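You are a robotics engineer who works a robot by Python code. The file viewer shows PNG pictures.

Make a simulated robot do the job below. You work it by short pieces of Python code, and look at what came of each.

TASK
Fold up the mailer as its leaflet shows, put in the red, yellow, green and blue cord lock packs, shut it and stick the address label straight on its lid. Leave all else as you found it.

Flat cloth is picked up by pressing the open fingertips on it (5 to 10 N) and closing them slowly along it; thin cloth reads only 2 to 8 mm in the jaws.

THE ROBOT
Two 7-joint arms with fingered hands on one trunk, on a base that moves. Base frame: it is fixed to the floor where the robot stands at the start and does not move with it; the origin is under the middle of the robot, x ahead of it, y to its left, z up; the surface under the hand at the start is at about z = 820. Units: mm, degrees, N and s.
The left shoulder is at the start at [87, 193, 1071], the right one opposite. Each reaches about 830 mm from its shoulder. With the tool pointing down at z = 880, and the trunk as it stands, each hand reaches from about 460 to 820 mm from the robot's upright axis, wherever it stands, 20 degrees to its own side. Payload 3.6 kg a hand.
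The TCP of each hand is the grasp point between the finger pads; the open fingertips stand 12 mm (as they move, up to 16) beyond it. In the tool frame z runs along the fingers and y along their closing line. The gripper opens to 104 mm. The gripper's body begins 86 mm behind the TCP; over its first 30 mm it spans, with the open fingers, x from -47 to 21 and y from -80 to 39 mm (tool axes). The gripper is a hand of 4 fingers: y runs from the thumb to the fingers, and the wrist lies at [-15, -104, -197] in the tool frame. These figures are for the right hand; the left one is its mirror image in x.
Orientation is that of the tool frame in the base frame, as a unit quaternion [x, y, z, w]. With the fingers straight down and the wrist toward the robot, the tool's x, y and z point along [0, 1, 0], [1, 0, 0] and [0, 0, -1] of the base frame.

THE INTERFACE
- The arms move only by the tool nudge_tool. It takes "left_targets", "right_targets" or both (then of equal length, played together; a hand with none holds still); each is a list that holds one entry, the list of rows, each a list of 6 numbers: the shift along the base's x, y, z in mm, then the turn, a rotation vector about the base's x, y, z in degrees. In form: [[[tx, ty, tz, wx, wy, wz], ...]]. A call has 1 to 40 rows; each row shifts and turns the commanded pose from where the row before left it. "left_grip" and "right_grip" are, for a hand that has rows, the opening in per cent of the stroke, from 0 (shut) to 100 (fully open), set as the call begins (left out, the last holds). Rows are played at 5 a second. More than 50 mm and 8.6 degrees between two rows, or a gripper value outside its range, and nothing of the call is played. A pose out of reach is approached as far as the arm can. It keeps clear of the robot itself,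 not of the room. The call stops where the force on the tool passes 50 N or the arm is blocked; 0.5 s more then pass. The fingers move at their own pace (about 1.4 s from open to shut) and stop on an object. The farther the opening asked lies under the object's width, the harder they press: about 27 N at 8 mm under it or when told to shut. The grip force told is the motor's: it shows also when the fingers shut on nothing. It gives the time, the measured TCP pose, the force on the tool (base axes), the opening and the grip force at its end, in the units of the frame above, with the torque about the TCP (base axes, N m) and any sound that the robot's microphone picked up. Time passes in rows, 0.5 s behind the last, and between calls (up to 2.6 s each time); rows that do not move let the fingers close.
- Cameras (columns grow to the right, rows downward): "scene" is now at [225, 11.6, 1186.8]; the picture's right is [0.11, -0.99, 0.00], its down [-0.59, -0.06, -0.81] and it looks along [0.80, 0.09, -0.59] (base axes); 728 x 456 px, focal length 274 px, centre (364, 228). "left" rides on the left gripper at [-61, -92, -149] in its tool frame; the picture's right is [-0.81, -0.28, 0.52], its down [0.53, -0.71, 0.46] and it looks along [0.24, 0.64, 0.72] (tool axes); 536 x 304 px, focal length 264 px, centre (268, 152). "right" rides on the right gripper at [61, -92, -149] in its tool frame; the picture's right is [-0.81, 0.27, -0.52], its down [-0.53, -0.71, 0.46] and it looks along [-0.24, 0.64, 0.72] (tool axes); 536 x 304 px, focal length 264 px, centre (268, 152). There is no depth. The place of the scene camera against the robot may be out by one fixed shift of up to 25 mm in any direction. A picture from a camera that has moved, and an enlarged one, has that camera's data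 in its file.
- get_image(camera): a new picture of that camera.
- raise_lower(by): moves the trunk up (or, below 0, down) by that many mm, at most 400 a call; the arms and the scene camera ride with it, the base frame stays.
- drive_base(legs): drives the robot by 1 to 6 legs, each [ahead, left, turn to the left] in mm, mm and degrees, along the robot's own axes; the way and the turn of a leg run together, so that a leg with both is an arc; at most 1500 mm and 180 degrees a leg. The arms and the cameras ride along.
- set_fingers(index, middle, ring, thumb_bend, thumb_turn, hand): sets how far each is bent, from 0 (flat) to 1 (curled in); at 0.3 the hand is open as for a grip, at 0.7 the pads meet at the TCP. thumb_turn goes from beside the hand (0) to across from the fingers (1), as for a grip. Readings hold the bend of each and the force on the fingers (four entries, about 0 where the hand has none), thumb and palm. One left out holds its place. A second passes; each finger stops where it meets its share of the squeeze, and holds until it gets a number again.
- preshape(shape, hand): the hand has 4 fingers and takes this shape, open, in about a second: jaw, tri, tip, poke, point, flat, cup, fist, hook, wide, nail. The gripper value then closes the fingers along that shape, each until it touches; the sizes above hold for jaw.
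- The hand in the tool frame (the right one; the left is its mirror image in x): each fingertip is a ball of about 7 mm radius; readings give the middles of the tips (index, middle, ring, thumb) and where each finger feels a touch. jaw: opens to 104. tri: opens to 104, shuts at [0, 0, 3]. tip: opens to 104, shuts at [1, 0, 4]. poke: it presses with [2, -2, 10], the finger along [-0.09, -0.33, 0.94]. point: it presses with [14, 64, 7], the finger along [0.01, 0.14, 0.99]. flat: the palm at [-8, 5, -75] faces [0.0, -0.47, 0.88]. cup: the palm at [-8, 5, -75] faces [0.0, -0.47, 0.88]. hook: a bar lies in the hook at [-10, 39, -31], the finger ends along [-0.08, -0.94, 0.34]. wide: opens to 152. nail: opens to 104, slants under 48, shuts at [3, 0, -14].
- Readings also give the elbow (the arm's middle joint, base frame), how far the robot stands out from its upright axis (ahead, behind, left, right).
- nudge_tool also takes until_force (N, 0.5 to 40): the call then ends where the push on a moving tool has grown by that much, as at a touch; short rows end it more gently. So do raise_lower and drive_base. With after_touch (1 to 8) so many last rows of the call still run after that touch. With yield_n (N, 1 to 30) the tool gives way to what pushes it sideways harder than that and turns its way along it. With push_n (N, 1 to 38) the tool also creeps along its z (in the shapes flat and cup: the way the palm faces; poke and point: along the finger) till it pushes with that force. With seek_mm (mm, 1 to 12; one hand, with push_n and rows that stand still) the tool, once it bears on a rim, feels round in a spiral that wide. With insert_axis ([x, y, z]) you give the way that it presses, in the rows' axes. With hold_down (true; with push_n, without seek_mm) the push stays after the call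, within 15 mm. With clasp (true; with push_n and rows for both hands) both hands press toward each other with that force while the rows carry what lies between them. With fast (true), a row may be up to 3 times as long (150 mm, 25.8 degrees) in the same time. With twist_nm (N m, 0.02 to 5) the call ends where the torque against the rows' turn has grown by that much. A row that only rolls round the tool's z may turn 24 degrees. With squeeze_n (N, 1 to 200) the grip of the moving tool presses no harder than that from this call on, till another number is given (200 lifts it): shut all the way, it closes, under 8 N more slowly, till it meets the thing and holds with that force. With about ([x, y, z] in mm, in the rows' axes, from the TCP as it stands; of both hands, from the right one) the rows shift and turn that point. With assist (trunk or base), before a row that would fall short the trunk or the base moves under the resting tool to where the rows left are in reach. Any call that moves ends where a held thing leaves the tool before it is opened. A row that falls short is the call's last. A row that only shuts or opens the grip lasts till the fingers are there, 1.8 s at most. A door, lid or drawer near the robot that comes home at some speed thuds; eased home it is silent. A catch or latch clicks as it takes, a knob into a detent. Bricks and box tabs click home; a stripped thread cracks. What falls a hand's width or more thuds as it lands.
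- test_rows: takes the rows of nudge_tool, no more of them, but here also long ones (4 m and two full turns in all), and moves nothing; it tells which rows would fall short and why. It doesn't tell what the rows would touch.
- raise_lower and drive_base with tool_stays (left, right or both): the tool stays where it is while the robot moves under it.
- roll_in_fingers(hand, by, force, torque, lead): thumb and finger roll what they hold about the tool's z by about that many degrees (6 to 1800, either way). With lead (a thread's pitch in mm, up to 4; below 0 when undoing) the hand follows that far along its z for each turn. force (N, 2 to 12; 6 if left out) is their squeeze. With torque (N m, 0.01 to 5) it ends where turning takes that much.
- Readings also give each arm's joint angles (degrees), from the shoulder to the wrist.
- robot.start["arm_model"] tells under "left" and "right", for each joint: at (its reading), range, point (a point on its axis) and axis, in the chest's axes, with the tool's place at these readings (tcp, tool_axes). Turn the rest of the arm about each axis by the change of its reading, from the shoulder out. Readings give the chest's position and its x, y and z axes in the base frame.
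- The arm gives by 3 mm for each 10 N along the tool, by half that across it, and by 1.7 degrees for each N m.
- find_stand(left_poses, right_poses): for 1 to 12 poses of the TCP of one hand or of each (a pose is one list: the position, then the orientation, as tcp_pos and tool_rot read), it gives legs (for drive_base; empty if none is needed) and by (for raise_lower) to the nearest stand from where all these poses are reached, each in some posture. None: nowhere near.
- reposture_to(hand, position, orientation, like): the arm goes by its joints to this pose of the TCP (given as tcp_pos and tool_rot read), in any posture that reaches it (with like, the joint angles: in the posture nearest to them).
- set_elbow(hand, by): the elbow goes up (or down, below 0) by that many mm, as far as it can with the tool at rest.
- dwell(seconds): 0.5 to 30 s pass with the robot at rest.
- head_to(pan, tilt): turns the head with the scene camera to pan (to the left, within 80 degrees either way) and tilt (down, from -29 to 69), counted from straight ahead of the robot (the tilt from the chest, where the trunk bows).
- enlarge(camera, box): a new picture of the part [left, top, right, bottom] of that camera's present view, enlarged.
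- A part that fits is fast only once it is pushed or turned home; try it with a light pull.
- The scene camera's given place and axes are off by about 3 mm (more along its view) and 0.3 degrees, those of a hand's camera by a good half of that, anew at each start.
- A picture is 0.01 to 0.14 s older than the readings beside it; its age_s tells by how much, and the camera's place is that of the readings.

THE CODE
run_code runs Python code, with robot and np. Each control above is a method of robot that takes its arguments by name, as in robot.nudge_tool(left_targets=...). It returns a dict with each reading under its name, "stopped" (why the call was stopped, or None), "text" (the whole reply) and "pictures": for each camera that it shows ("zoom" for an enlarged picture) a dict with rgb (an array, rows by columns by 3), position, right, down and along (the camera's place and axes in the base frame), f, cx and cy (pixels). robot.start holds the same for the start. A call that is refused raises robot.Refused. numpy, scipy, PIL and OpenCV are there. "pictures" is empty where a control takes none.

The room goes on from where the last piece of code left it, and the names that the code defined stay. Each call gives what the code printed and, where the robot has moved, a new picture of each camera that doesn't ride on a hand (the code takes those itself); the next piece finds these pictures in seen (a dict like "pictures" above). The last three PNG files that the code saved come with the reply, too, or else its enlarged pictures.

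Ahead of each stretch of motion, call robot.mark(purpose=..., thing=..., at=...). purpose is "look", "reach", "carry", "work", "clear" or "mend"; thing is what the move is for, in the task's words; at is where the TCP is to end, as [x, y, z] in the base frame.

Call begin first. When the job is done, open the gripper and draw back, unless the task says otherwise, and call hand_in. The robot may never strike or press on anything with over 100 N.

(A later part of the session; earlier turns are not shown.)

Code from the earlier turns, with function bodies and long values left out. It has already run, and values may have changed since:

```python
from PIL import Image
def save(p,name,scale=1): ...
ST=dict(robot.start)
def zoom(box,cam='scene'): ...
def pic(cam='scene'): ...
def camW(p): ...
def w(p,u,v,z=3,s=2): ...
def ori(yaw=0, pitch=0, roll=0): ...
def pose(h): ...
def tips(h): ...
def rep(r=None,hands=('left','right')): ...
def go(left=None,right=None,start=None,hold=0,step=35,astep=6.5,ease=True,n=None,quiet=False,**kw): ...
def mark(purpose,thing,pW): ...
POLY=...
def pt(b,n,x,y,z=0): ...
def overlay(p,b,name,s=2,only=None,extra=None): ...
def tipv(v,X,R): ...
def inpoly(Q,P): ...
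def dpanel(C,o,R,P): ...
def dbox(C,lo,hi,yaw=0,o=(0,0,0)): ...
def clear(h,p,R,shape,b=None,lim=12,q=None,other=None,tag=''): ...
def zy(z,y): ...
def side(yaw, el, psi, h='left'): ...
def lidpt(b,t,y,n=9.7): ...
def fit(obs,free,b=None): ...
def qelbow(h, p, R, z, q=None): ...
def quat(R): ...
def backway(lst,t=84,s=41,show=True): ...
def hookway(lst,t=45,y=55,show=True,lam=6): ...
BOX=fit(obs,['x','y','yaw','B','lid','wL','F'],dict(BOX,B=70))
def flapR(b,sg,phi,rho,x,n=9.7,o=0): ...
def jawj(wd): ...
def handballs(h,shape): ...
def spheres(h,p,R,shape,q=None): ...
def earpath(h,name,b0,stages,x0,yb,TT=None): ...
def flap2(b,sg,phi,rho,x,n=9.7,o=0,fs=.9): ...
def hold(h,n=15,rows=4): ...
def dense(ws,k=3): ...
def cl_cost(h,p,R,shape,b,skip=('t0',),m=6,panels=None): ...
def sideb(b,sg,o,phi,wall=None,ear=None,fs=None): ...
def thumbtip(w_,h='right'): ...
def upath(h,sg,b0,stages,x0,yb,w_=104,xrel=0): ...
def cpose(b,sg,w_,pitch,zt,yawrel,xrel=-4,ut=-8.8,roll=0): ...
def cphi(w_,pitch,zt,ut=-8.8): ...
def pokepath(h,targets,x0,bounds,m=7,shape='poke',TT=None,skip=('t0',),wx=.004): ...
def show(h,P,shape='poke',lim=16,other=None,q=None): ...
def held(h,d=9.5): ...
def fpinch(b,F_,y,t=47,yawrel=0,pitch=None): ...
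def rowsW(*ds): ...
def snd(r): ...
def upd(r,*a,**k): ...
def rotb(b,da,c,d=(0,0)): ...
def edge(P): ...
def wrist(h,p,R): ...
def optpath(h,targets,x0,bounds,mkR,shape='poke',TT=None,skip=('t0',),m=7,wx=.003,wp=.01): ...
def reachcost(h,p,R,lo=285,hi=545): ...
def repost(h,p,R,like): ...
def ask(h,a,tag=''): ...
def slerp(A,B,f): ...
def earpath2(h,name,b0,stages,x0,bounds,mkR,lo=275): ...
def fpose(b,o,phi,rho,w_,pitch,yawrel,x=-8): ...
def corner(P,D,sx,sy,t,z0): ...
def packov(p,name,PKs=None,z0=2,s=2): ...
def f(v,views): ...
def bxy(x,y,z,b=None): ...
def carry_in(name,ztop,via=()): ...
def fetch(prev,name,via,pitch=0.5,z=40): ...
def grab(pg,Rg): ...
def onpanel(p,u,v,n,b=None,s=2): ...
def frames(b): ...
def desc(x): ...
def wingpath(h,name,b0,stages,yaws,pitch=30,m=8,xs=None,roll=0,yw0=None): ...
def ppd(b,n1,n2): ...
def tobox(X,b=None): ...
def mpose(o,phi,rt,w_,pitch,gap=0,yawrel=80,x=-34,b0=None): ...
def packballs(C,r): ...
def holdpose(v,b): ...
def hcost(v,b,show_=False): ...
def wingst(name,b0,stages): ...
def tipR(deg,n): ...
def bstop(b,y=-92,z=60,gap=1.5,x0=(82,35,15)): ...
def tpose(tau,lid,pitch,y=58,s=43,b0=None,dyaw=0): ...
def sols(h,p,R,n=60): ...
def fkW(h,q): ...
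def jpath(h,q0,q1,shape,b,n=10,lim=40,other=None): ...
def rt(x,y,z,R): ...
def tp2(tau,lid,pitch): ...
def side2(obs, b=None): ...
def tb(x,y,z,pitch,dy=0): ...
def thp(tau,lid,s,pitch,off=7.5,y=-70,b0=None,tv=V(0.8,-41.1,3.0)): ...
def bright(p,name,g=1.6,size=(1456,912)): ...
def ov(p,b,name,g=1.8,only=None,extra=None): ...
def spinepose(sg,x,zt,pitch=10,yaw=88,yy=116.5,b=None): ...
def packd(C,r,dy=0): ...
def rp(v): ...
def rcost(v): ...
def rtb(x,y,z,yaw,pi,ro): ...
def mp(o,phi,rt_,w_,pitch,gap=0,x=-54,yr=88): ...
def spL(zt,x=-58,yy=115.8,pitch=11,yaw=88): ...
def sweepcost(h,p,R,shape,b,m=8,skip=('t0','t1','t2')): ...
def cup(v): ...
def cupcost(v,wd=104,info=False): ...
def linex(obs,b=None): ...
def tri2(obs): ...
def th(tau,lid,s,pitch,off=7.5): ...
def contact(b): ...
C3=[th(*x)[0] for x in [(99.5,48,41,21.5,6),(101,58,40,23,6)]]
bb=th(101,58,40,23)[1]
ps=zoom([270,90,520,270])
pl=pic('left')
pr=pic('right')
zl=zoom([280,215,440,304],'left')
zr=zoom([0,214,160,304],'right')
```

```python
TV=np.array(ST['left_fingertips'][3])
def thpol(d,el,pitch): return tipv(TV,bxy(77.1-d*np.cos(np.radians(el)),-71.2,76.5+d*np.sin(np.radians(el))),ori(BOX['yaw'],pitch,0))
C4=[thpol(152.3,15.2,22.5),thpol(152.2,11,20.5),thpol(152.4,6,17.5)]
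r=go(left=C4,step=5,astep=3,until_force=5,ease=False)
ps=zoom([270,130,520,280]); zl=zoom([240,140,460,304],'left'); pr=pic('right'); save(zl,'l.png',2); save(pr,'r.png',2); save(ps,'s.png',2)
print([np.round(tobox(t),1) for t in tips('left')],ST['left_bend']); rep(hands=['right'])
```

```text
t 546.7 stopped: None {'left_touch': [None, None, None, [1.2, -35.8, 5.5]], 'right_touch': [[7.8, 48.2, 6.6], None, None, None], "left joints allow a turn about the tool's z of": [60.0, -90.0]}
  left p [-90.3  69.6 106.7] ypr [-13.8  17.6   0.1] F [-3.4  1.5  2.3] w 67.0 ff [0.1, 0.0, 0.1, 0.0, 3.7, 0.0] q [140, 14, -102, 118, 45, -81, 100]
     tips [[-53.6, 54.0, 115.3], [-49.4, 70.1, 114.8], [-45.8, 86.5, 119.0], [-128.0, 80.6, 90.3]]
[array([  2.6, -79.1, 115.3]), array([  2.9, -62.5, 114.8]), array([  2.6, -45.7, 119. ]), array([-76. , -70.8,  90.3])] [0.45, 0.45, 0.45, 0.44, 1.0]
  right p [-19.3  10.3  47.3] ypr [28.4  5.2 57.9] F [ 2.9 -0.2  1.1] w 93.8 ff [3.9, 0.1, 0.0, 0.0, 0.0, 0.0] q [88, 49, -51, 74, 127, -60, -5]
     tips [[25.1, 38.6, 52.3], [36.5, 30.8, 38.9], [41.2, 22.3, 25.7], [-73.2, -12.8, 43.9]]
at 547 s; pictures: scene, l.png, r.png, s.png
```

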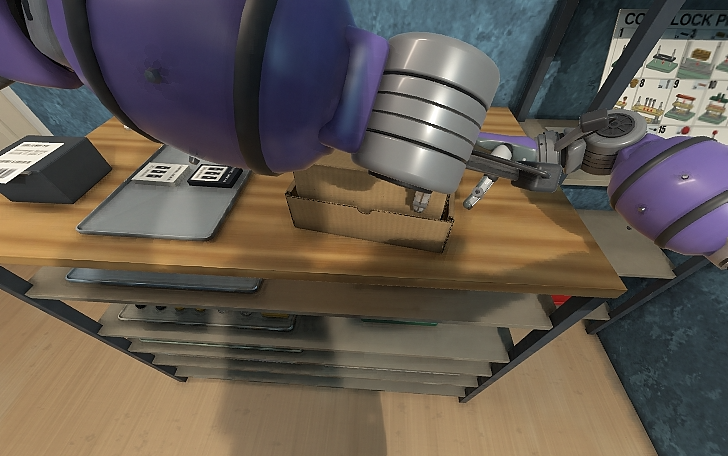

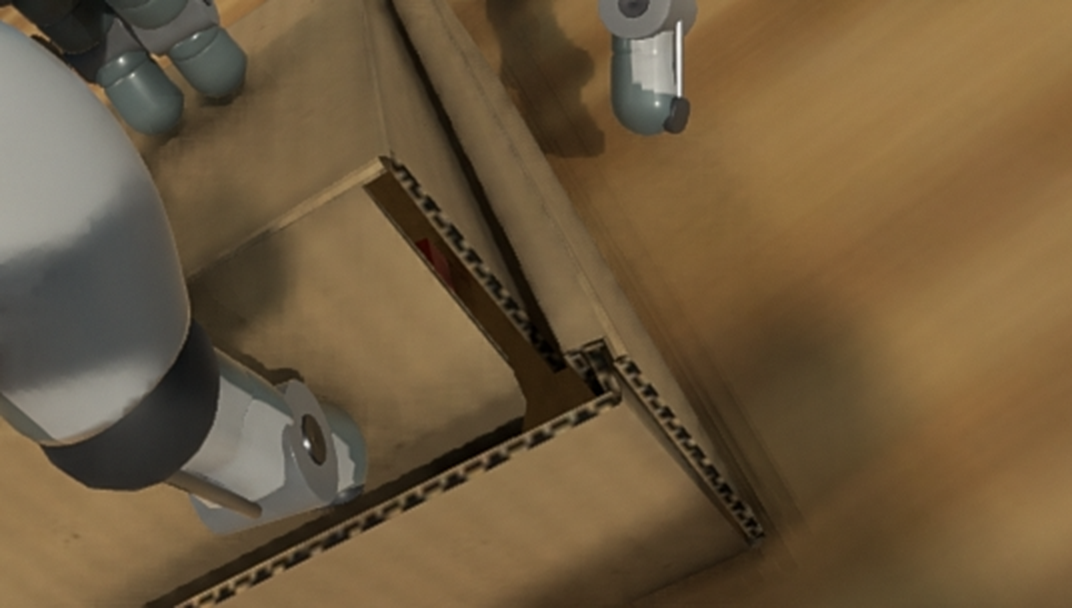

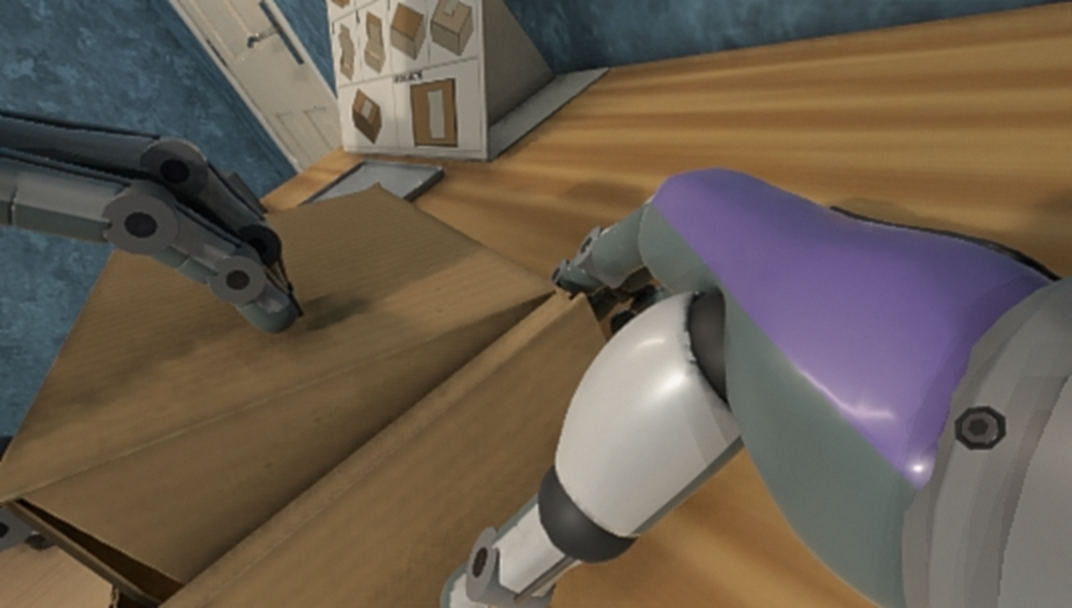

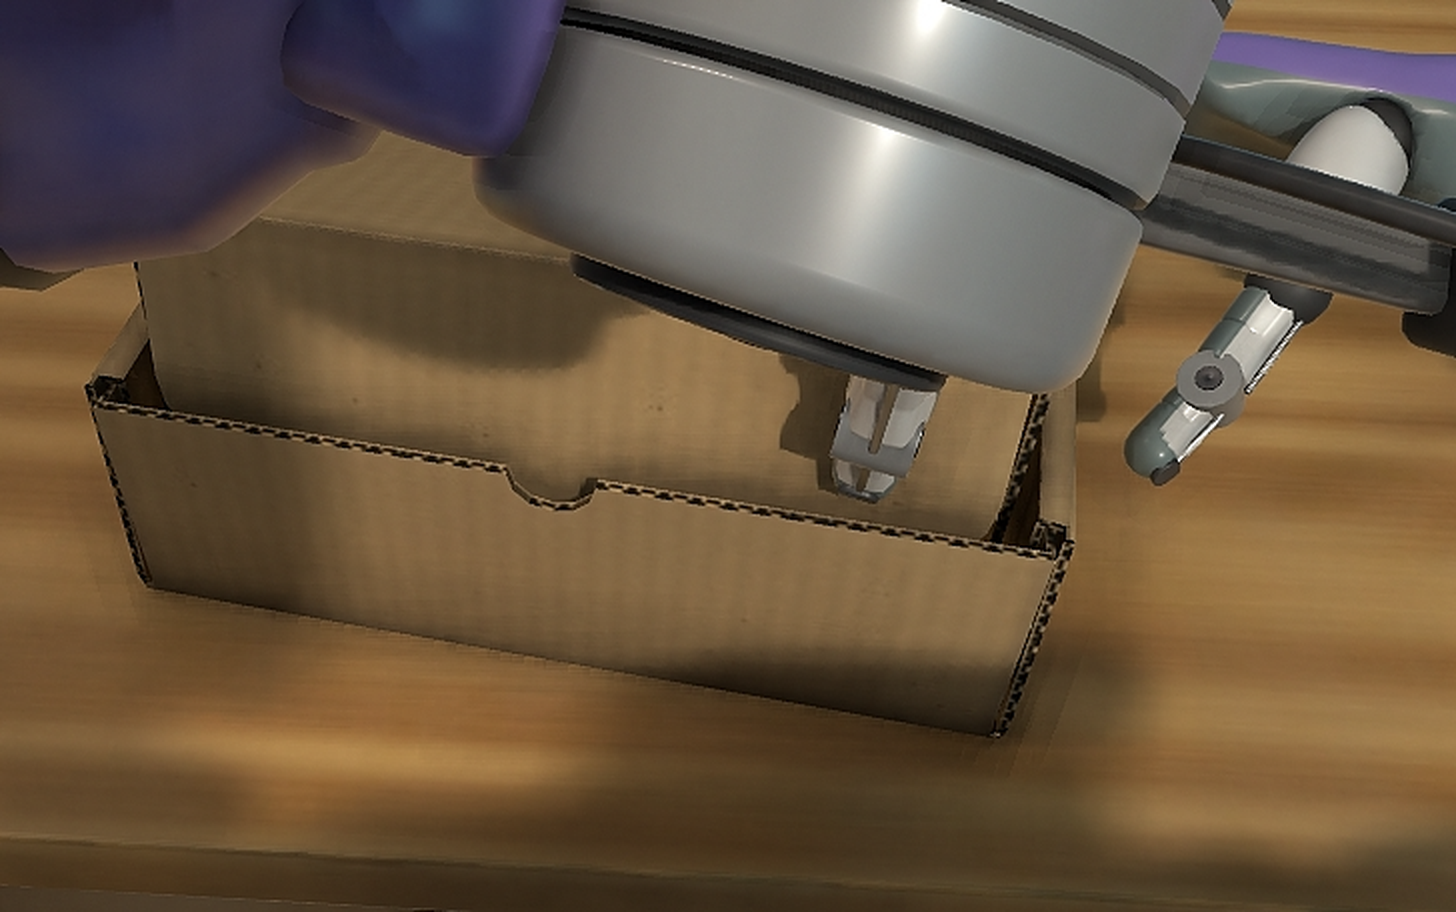

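```python
print(BOX)
ps=pic('scene'); pl=pic('left'); pr=pic('right')
```

```text
{'x': -37.51051227663807, 'y': 131.52649771511778, 'yaw': -13.644140277551948, 'F': 85.88192384245602, 'B': 90.3, 'eFL': 90, 'eFR': 90, 'eBL': 90, 'eBR': 90, 'oL': 90, 'oR': 90, 'sL': 90, 'sR': 90, 'iL': 90, 'iR': 90, 'lid': 1.5057615458441234, 'wL': 87, 'wR': 90.95595233004664, 'tuck': 44.70931990150769, 'z': 1.35, 'roll': 0, 'pitch': 0}
at 550 s; pictures: none, as the robot has not moved
```

```python
bright(ps,'s.png',1.3); bright(pl,'l.png',1.2,(1072,608)); bright(pr,'r.png',1.2,(1072,608))
rep(None)
for h in ('left','right'):
    print(h,[np.round(tobox(t),1).tolist() for t in tips(h)], np.round(tobox(pose(h)[0]),1))
print(ST.keys())
```

```text
left p [-90.3  69.6 106.7] ypr [-13.8  17.6   0.1] F [-3.4  1.5  2.3] w 67.0 ff [0.1, 0.0, 0.1, 0.0, 3.7, 0.0] q [140, 14, -102, 118, 45, -81, 100]
     tips [[-53.6, 54.0, 115.3], [-49.4, 70.1, 114.8], [-45.8, 86.5, 119.0], [-128.0, 80.6, 90.3]]
  right p [-19.3  10.3  47.3] ypr [28.4  5.2 57.9] F [ 2.9 -0.2  1.1] w 93.8 ff [3.9, 0.1, 0.0, 0.0, 0.0, 0.0] q [88, 49, -51, 74, 127, -60, -5]
     tips [[25.1, 38.6, 52.3], [36.5, 30.8, 38.9], [41.2, 22.3, 25.7], [-73.2, -12.8, 43.9]]
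left [[2.6, -79.1, 115.3], [2.9, -62.5, 114.8], [2.6, -45.7, 119.0], [-76.0, -70.8, 90.3]] [-36.7 -72.6 106.7]
right [[82.8, -75.5, 52.3], [95.7, -80.4, 38.9], [102.2, -87.5, 25.7], [-0.7, -148.7, 43.9]] [  46.2 -113.5   47.3]
dict_keys(['stopped', 'text', 'time_s', 'left_tcp_pos', 'left_tool_rot', 'left_contact_force', 'left_ft_torque', 'left_gripper_width', 'left_finger_force', 'left_shape', 'left_bend', 'left_finger forces', 'left_fingertips', 'left_joint angles', 'left_elbow', 'right_tcp_pos', 'right_tool_rot', 'right_contact_force', 'right_ft_torque', 'right_gripper_width', 'right_finger_force', 'right_shape', 'right_bend', 'right_finger forces', 'right_fingertips', 'right_joint angles', 'right_elbow', 'trunk travel left (down, up)', 'robot x, y, heading', 'stands out', 'chest position', 'chest axes', 'head pan, tilt', 'pictures', 'arm_model', "left joints allow a turn about the tool's z of", "right joints allow a turn about the tool's z of", 'left_mean force', 'left_still pressing with', 'left_touch', 'right_mean force', 'stopped in row 7 (right hand)', 'right_touch', 'stopped in row 4 (left hand)', 'stopped in row 6 (right hand)', 'stopped in row 5 (left hand)', 'right_still pressing with', 'stopped in row 3 (left hand)', 'stopped in row 2 (left hand)', 'stopped in row 8 (right hand)', 'heard'])
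at 550 s; pictures: s.png, l.png, r.png
```

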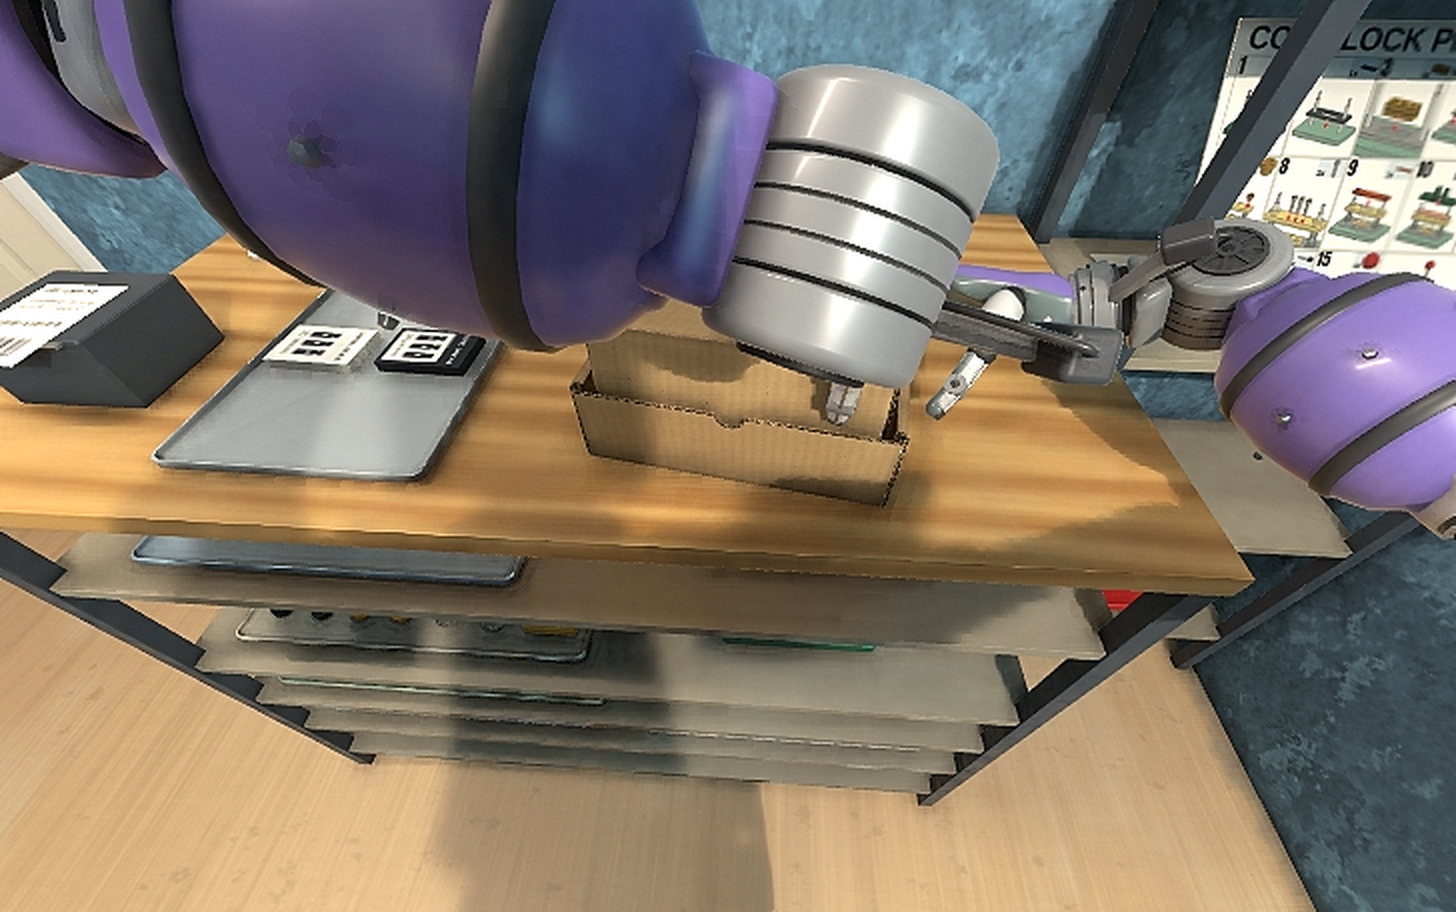

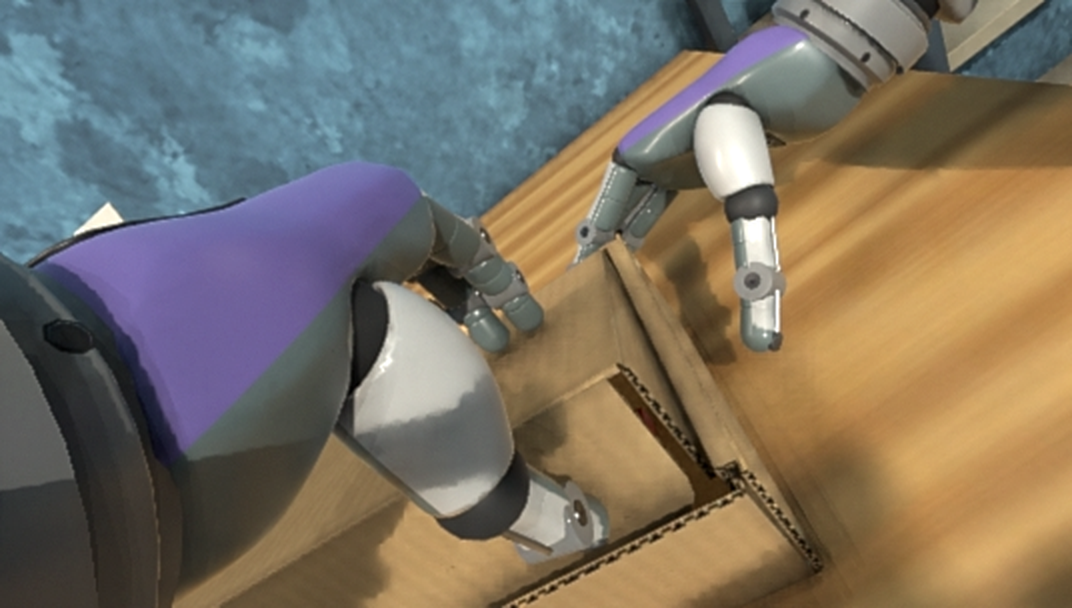

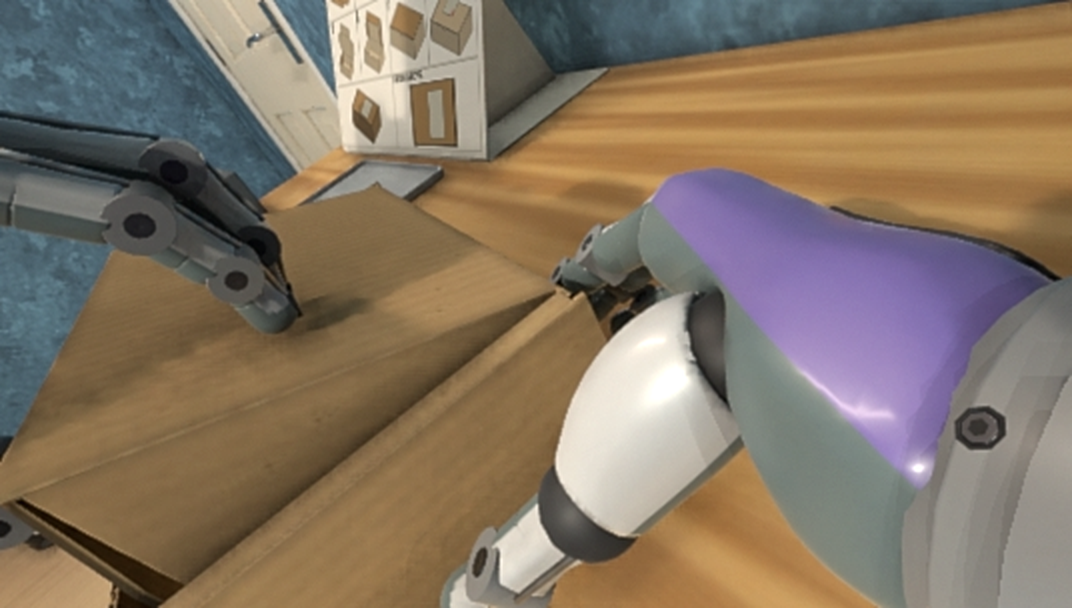

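```python
p,R=pose('left'); pb=tobox(p)
mark('work','mailer lid',bxy(pb[0]-4.5,pb[1],pb[2]-30))
r=go(left=[(bxy(pb[0]-0.8,pb[1],pb[2]-3),R)],n=1)
r=upd(robot.set_fingers(thumb_bend=0.3,hand='left')); rep(r)
for h in ('left','right'):
    print(h,[np.round(tobox(t),1).tolist() for t in tips(h)], np.round(tobox(pose(h)[0]),1))
ps=pic('scene'); pl=pic('left'); pr=pic('right')
bright(ps,'s.png',1.3); bright(pl,'l.png',1.2,(1072,608)); bright(pr,'r.png',1.2,(1072,608))
```

```text
t 550.4 stopped: None {'left_touch': [None, None, None, [0.4, -36.5, 4.6]], 'right_touch': [[8.2, 47.9, 6.5], None, None, None], "left joints allow a turn about the tool's z of": [60.0, -90.0]}
  left p [-91.1  69.8 101.9] ypr [-13.6  17.3   0.2] F [-3.8  2.5  0.4] w 65.6 ff [0.1, 0.0, 0.0, 0.2, 4.2, 0.0] q [140, 14, -102, 118, 44, -80, 100]
     tips [[-54.4, 54.3, 110.3], [-50.2, 70.3, 109.9], [-46.6, 86.7, 114.0], [-128.4, 78.4, 86.3]]
t 551.8 stopped: None {'left_mean force': [-1.49, 0.45, 0.58], 'right_mean force': [1.39, -1.03, 0.5]}
  left p [-87.9  70.1 103.1] ypr [-13.8  17.7   0.1] F [-0.2 -0.7 -0.7] w 92.7 ff [0.0, 0.1, 0.0, 0.0, 0.1, 0.0] q [140, 14, -102, 117, 44, -80, 100]
     tips [[-51.2, 54.5, 111.8], [-47.0, 70.6, 111.4], [-43.3, 87.0, 115.5], [-149.2, 90.5, 84.4]]
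  right p [-19.8  10.2  45.2] ypr [28.6  4.9 58. ] F [0.8 0.4 0.6] w 94.8 ff [0.0, 0.1, 0.1, 0.0, 0.1, 0.0] q [88, 49, -51, 74, 127, -60, -5]
     tips [[24.4, 38.8, 50.0], [35.9, 31.1, 36.6], [40.6, 22.7, 23.4], [-73.6, -13.2, 42.0]]
left [[4.9, -78.0, 111.8], [5.2, -61.4, 111.4], [4.8, -44.7, 115.5], [-98.9, -66.2, 84.4]] [-34.4 -71.5 103.1]
right [[82.1, -75.5, 50.0], [95.0, -80.3, 36.6], [101.6, -87.4, 23.4], [-0.9, -149.2, 42.0]] [  45.8 -113.7   45.2]
at 552 s; pictures: scene, s.png, l.png, r.png
```

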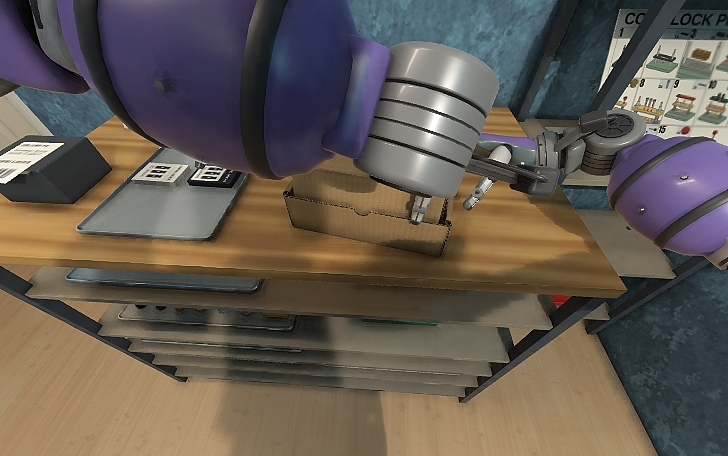

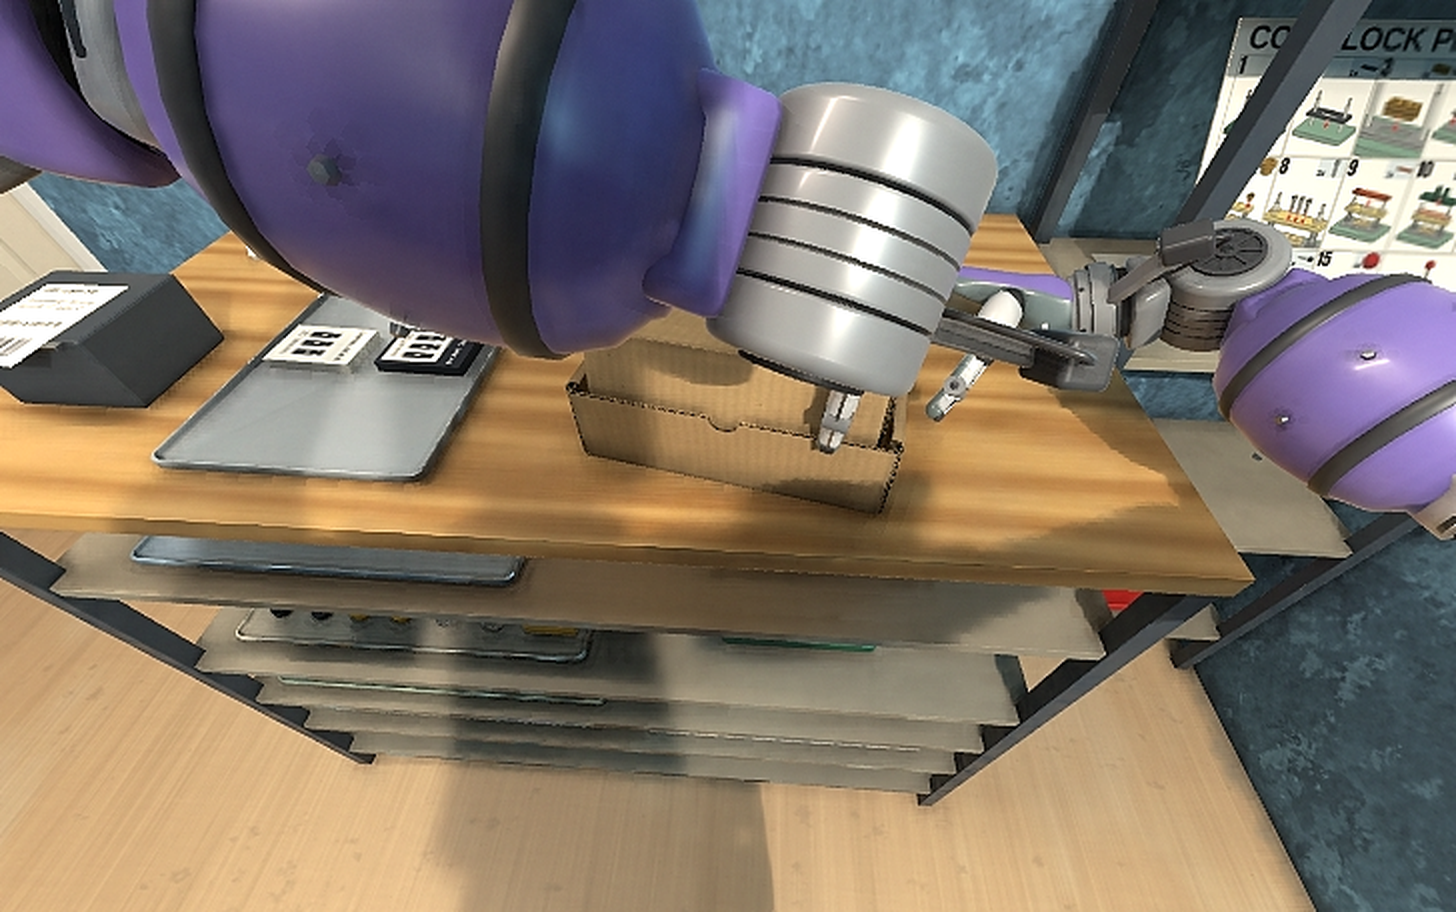

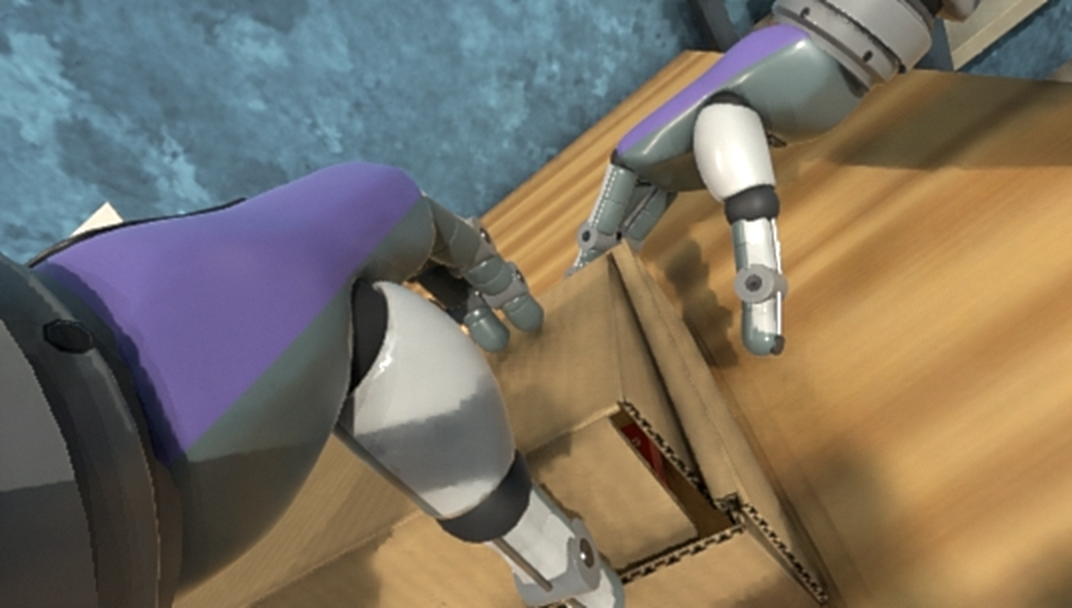

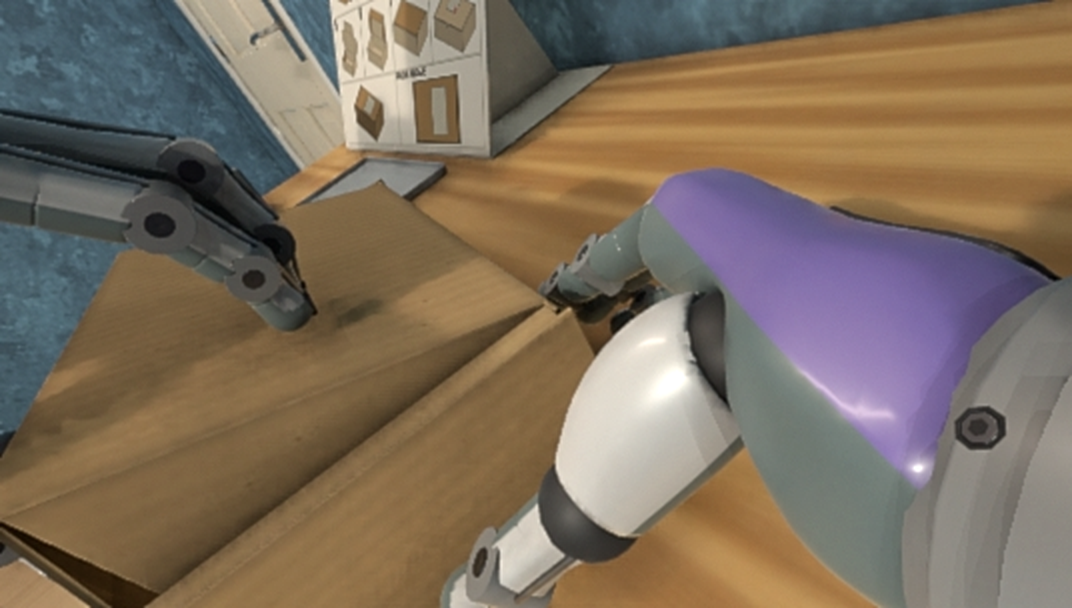

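```python
for u,v,z in [(568,388,77.5),(901,449,77.5),(585,455,0),(881,512,0)]:
    X=w(ps,u,v,z); print(np.round(X,1),np.round(tobox(X),1))
print({k:np.round(v,1).tolist() for k,v in POLY.items() if k in('F','lid','tuck','wL','floor','B')})
```

```text
[-84.3 269.6  77.5] [-78.  123.1  77.5]
[-149.    38.    77.5] [ -86.2 -117.2   77.5]
[-80.7 272.6   0. ] [-75.3 126.9   0. ]
[-143.7   34.1    0. ] [ -80.2 -119.8    0. ]
{'F': [[0.0, -118.6], [0.0, 118.6], [-75.2, 118.6], [-75.2, 11.0], [-67.2, 8.0], [-64.2, 0.0], [-67.2, -8.0], [-75.2, -11.0], [-75.2, -118.6]], 'B': [[0.0, -118.6], [75.2, -118.6], [75.2, 118.6], [0.0, 118.6]], 'lid': [[0.0, -110.6], [149.3, -110.6], [149.3, 110.6], [0.0, 110.6]], 'tuck': [[0.0, -104.2], [51.0, -104.2], [64.5, -99.0], [70.5, -86.0], [70.5, 86.0], [64.5, 99.0], [51.0, 104.2], [0.0, 104.2]], 'wL': [[0.0, 0.0], [5.0, 14.0], [20.0, 32.0], [42.0, 50.0], [66.0, 65.5], [119.0, 65.5], [141.5, 0.0]]}
at 552 s; pictures: none, as the robot has not moved
```

```python
b=dict(BOX); b['F']=87
b=fit([(ps,568,388,'F',-75.2,120),(ps,901,449,'F',-75.2,-120),(ps,585,455,'F',0,121),(ps,881,512,'F',0,-121)],['x','y','yaw','F'],b)
b.update(lid=72,tuck=96); BOX=b
p,R=pose('left'); pb=tobox(p); print(pb,[np.round(tobox(t),1).tolist() for t in tips('left')])
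tgt=bxy(pb[0]-4,pb[1],pb[2]-30)
mark('work','mailer lid',tgt)
r=go(left=[(bxy(pb[0]-2.5,pb[1],pb[2]-15),R),(tgt,R)],n=10,ease=False,until_force=9)
for h in ('left','right'):
    print(h,[np.round(tobox(t),1).tolist() for t in tips(h)], np.round(tobox(pose(h)[0]),1))
ps=pic('scene'); pl=pic('left'); pr=pic('right')
bright(ps,'s.png',1.3); bright(pl,'l.png',1.2,(1072,608)); bright(pr,'r.png',1.2,(1072,608))
```

```text
{'x': -39.9, 'y': 133.0, 'yaw': -15.1, 'F': 88.1} res mm [1.1, 0.7, 2.5, 1.6]
[-29.9 -73.2 103.1] [[9.6, -78.7, 111.8], [9.5, -62.1, 111.4], [8.7, -45.3, 115.5], [-94.4, -69.5, 84.4]]
t 554.9 stopped: None {'left_touch': [None, [10.5, 41.3, 12.4], None, None], "left joints allow a turn about the tool's z of": [60.0, -90.0]}
  left p [-92.6  70.9  76.4] ypr [-13.6  18.1   0.1] F [-0.   0.3  3.1] w 85.1 ff [0.1, 2.8, 0.0, 0.0, 0.1, 0.1] q [138, 13, -105, 118, 40, -81, 104]
     tips [[-56.0, 55.4, 85.3], [-51.2, 72.6, 86.3], [-48.2, 87.9, 89.0], [-145.4, 89.3, 57.0]]
left [[4.8, -79.1, 85.3], [4.9, -61.3, 86.3], [3.7, -45.7, 89.0], [-90.4, -69.7, 57.0]] [-34.7 -73.7  76.4]
right [[88.5, -73.8, 51.1], [99.9, -78.7, 36.8], [106.6, -85.6, 23.6], [5.8, -150.0, 42.2]] [  51.5 -113.4   45.4]
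at 555 s; pictures: scene, s.png, l.png, r.png
```

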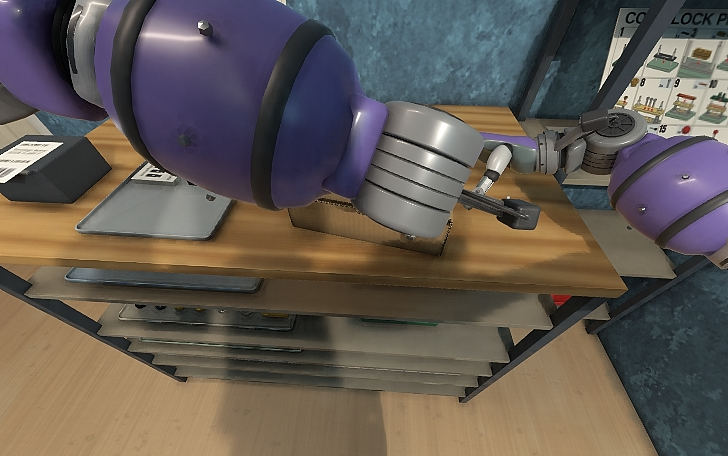

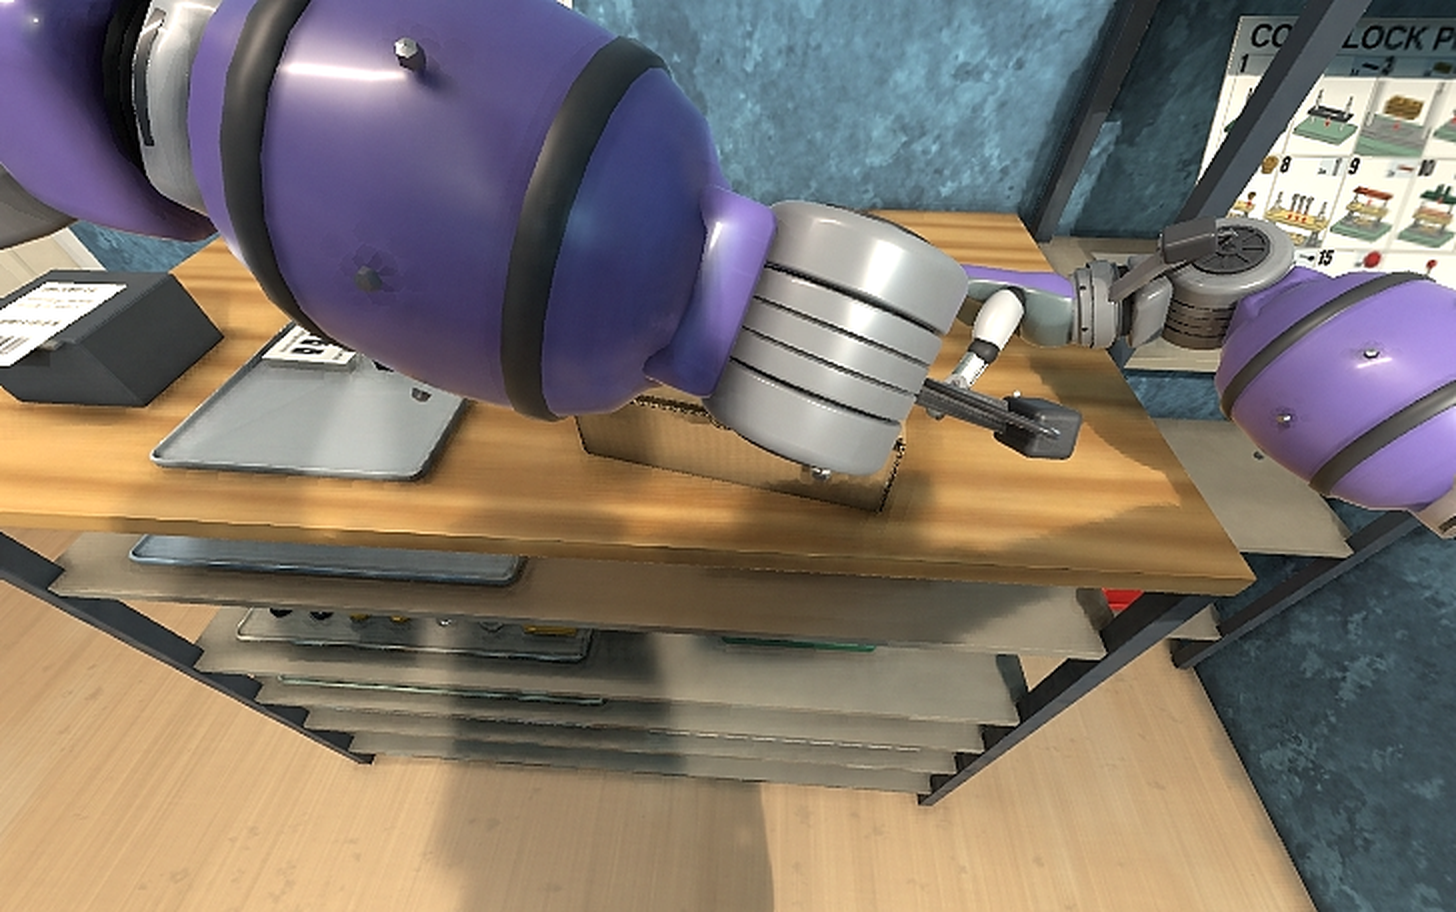

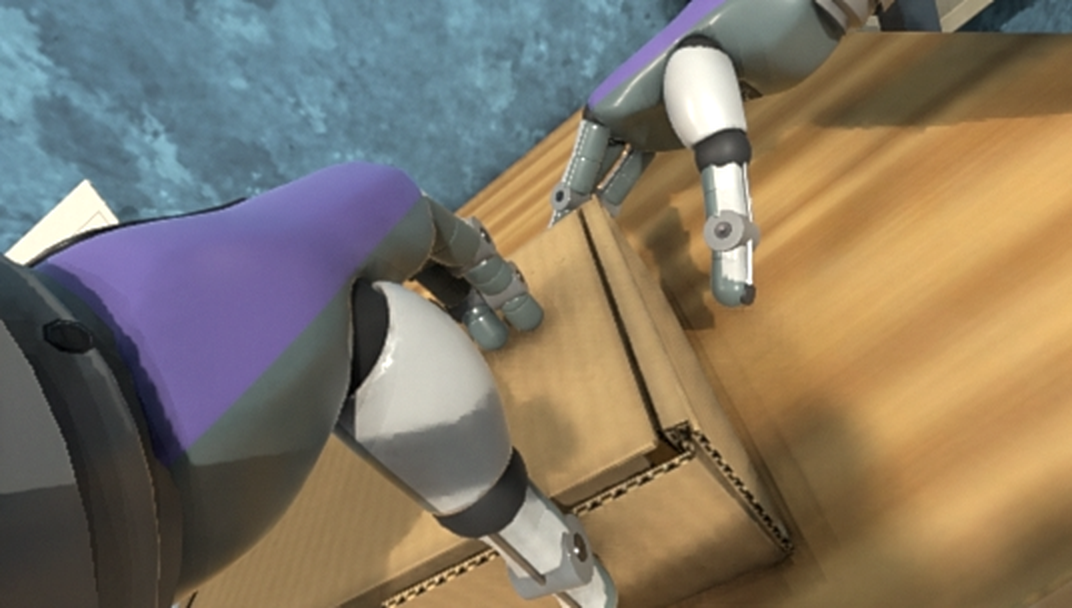

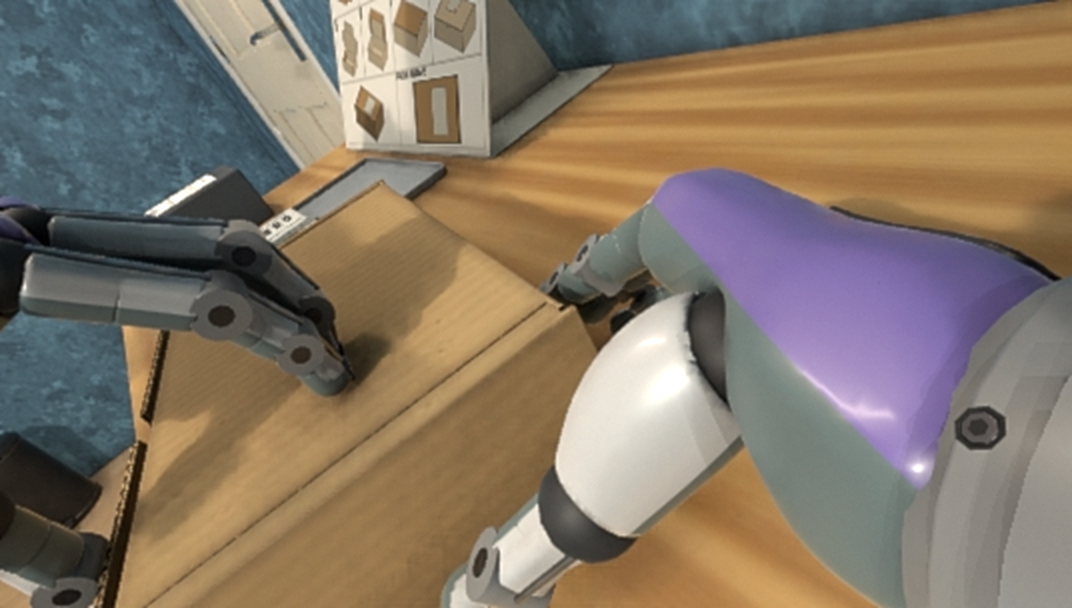

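```python
p,R=pose('left'); pb=tobox(p)
tgt=bxy(pb[0],pb[1],pb[2]-8)
mark('work','mailer lid',tgt)
r=go(left=[(tgt,R)],n=6,ease=False,until_force=7)
for h in ('left',):
    print(h,[np.round(tobox(t),1).tolist() for t in tips(h)], np.round(tobox(pose(h)[0]),1))
ps=pic('scene'); pl=pic('left'); pr=pic('right')
bright(pl,'l.png',1.2,(1072,608)); bright(pr,'r.png',1.2,(1072,608))
```

```text
t 556.3 stopped: stopped in row 2 (left hand): the held thing left the tool; the commanded pose is now the measured one {"left joints allow a turn about the tool's z of": [60.0, -90.0], 'stopped in row 2 (left hand)': 'the held thing left the tool; the commanded pose is now the measured one'}
  left p [-93.1  72.   75.5] ypr [-13.7  18.    0.3] F [-0.8  0.1  0.1] w 85.1 ff [0.1, 0.0, 0.1, 0.0, 0.2, 0.1] q [137, 13, -105, 119, 40, -81, 104]
     tips [[-56.5, 56.5, 84.4], [-51.8, 73.4, 84.7], [-48.7, 88.9, 88.2], [-146.5, 89.3, 56.3]]
left [[4.0, -78.2, 84.4], [4.1, -60.7, 84.7], [3.0, -44.8, 88.2], [-91.5, -70.0, 56.3]] [-35.4 -72.8  75.5]
at 557 s; pictures: scene, l.png, r.png
```

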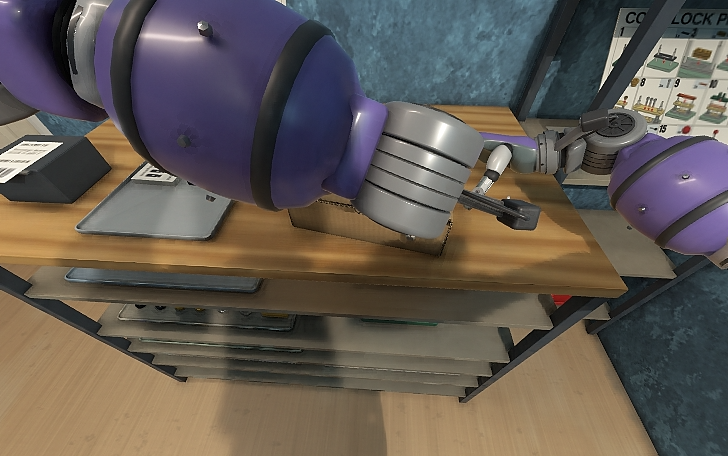

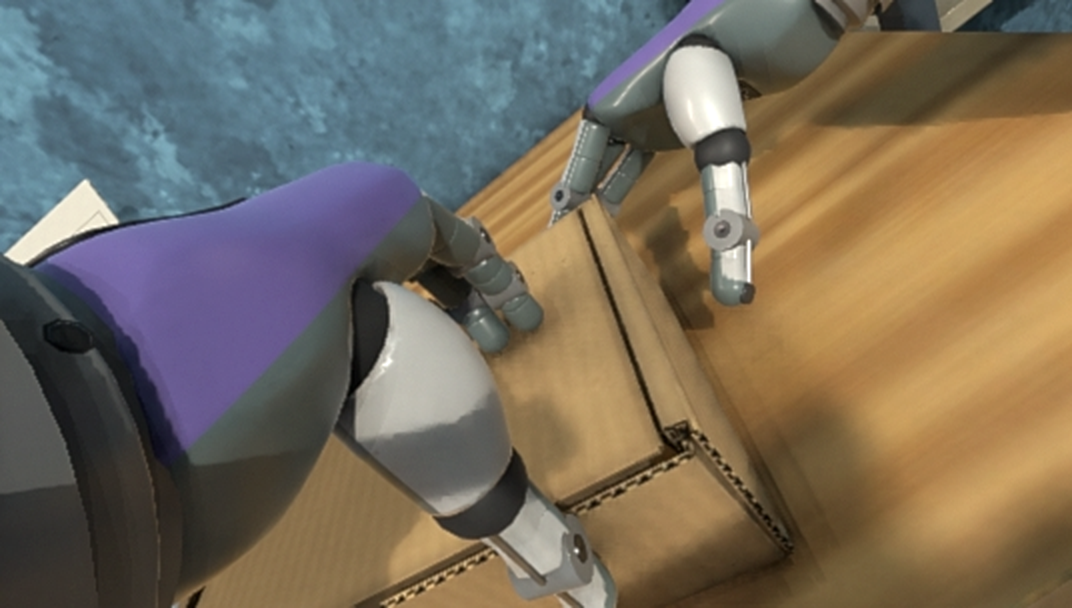

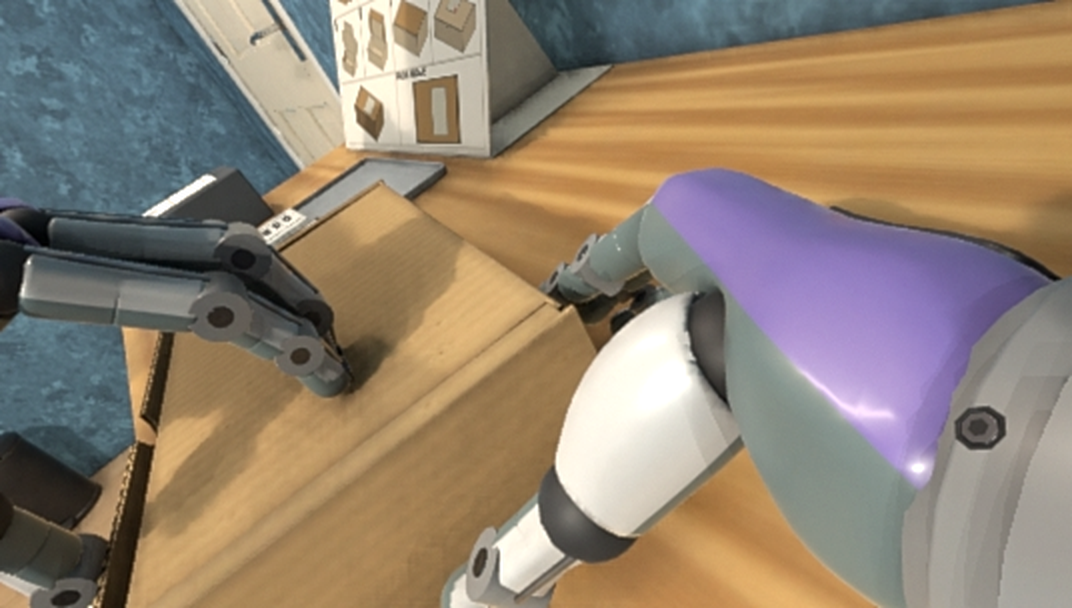

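```python
zl=zoom([268,170,428,290],'left'); zr=zoom([40,140,240,304],'right')
for z,n in((zl,'zl.png'),(zr,'zr.png')):
    print(z['rgb'].shape); Image.fromarray(np.asarray(z['rgb']).astype(np.uint8)).resize((z['rgb'].shape[1]*2,z['rgb'].shape[0]*2),Image.LANCZOS).save(n)
b=dict(BOX); b.update(lid=90,tuck=90); overlay(pl,b,'o.png',only=['lid','F','sR','oR'])
```

```text
(304, 536, 3)
(304, 536, 3)
at 559 s; pictures: zl.png, zr.png, o.png
```

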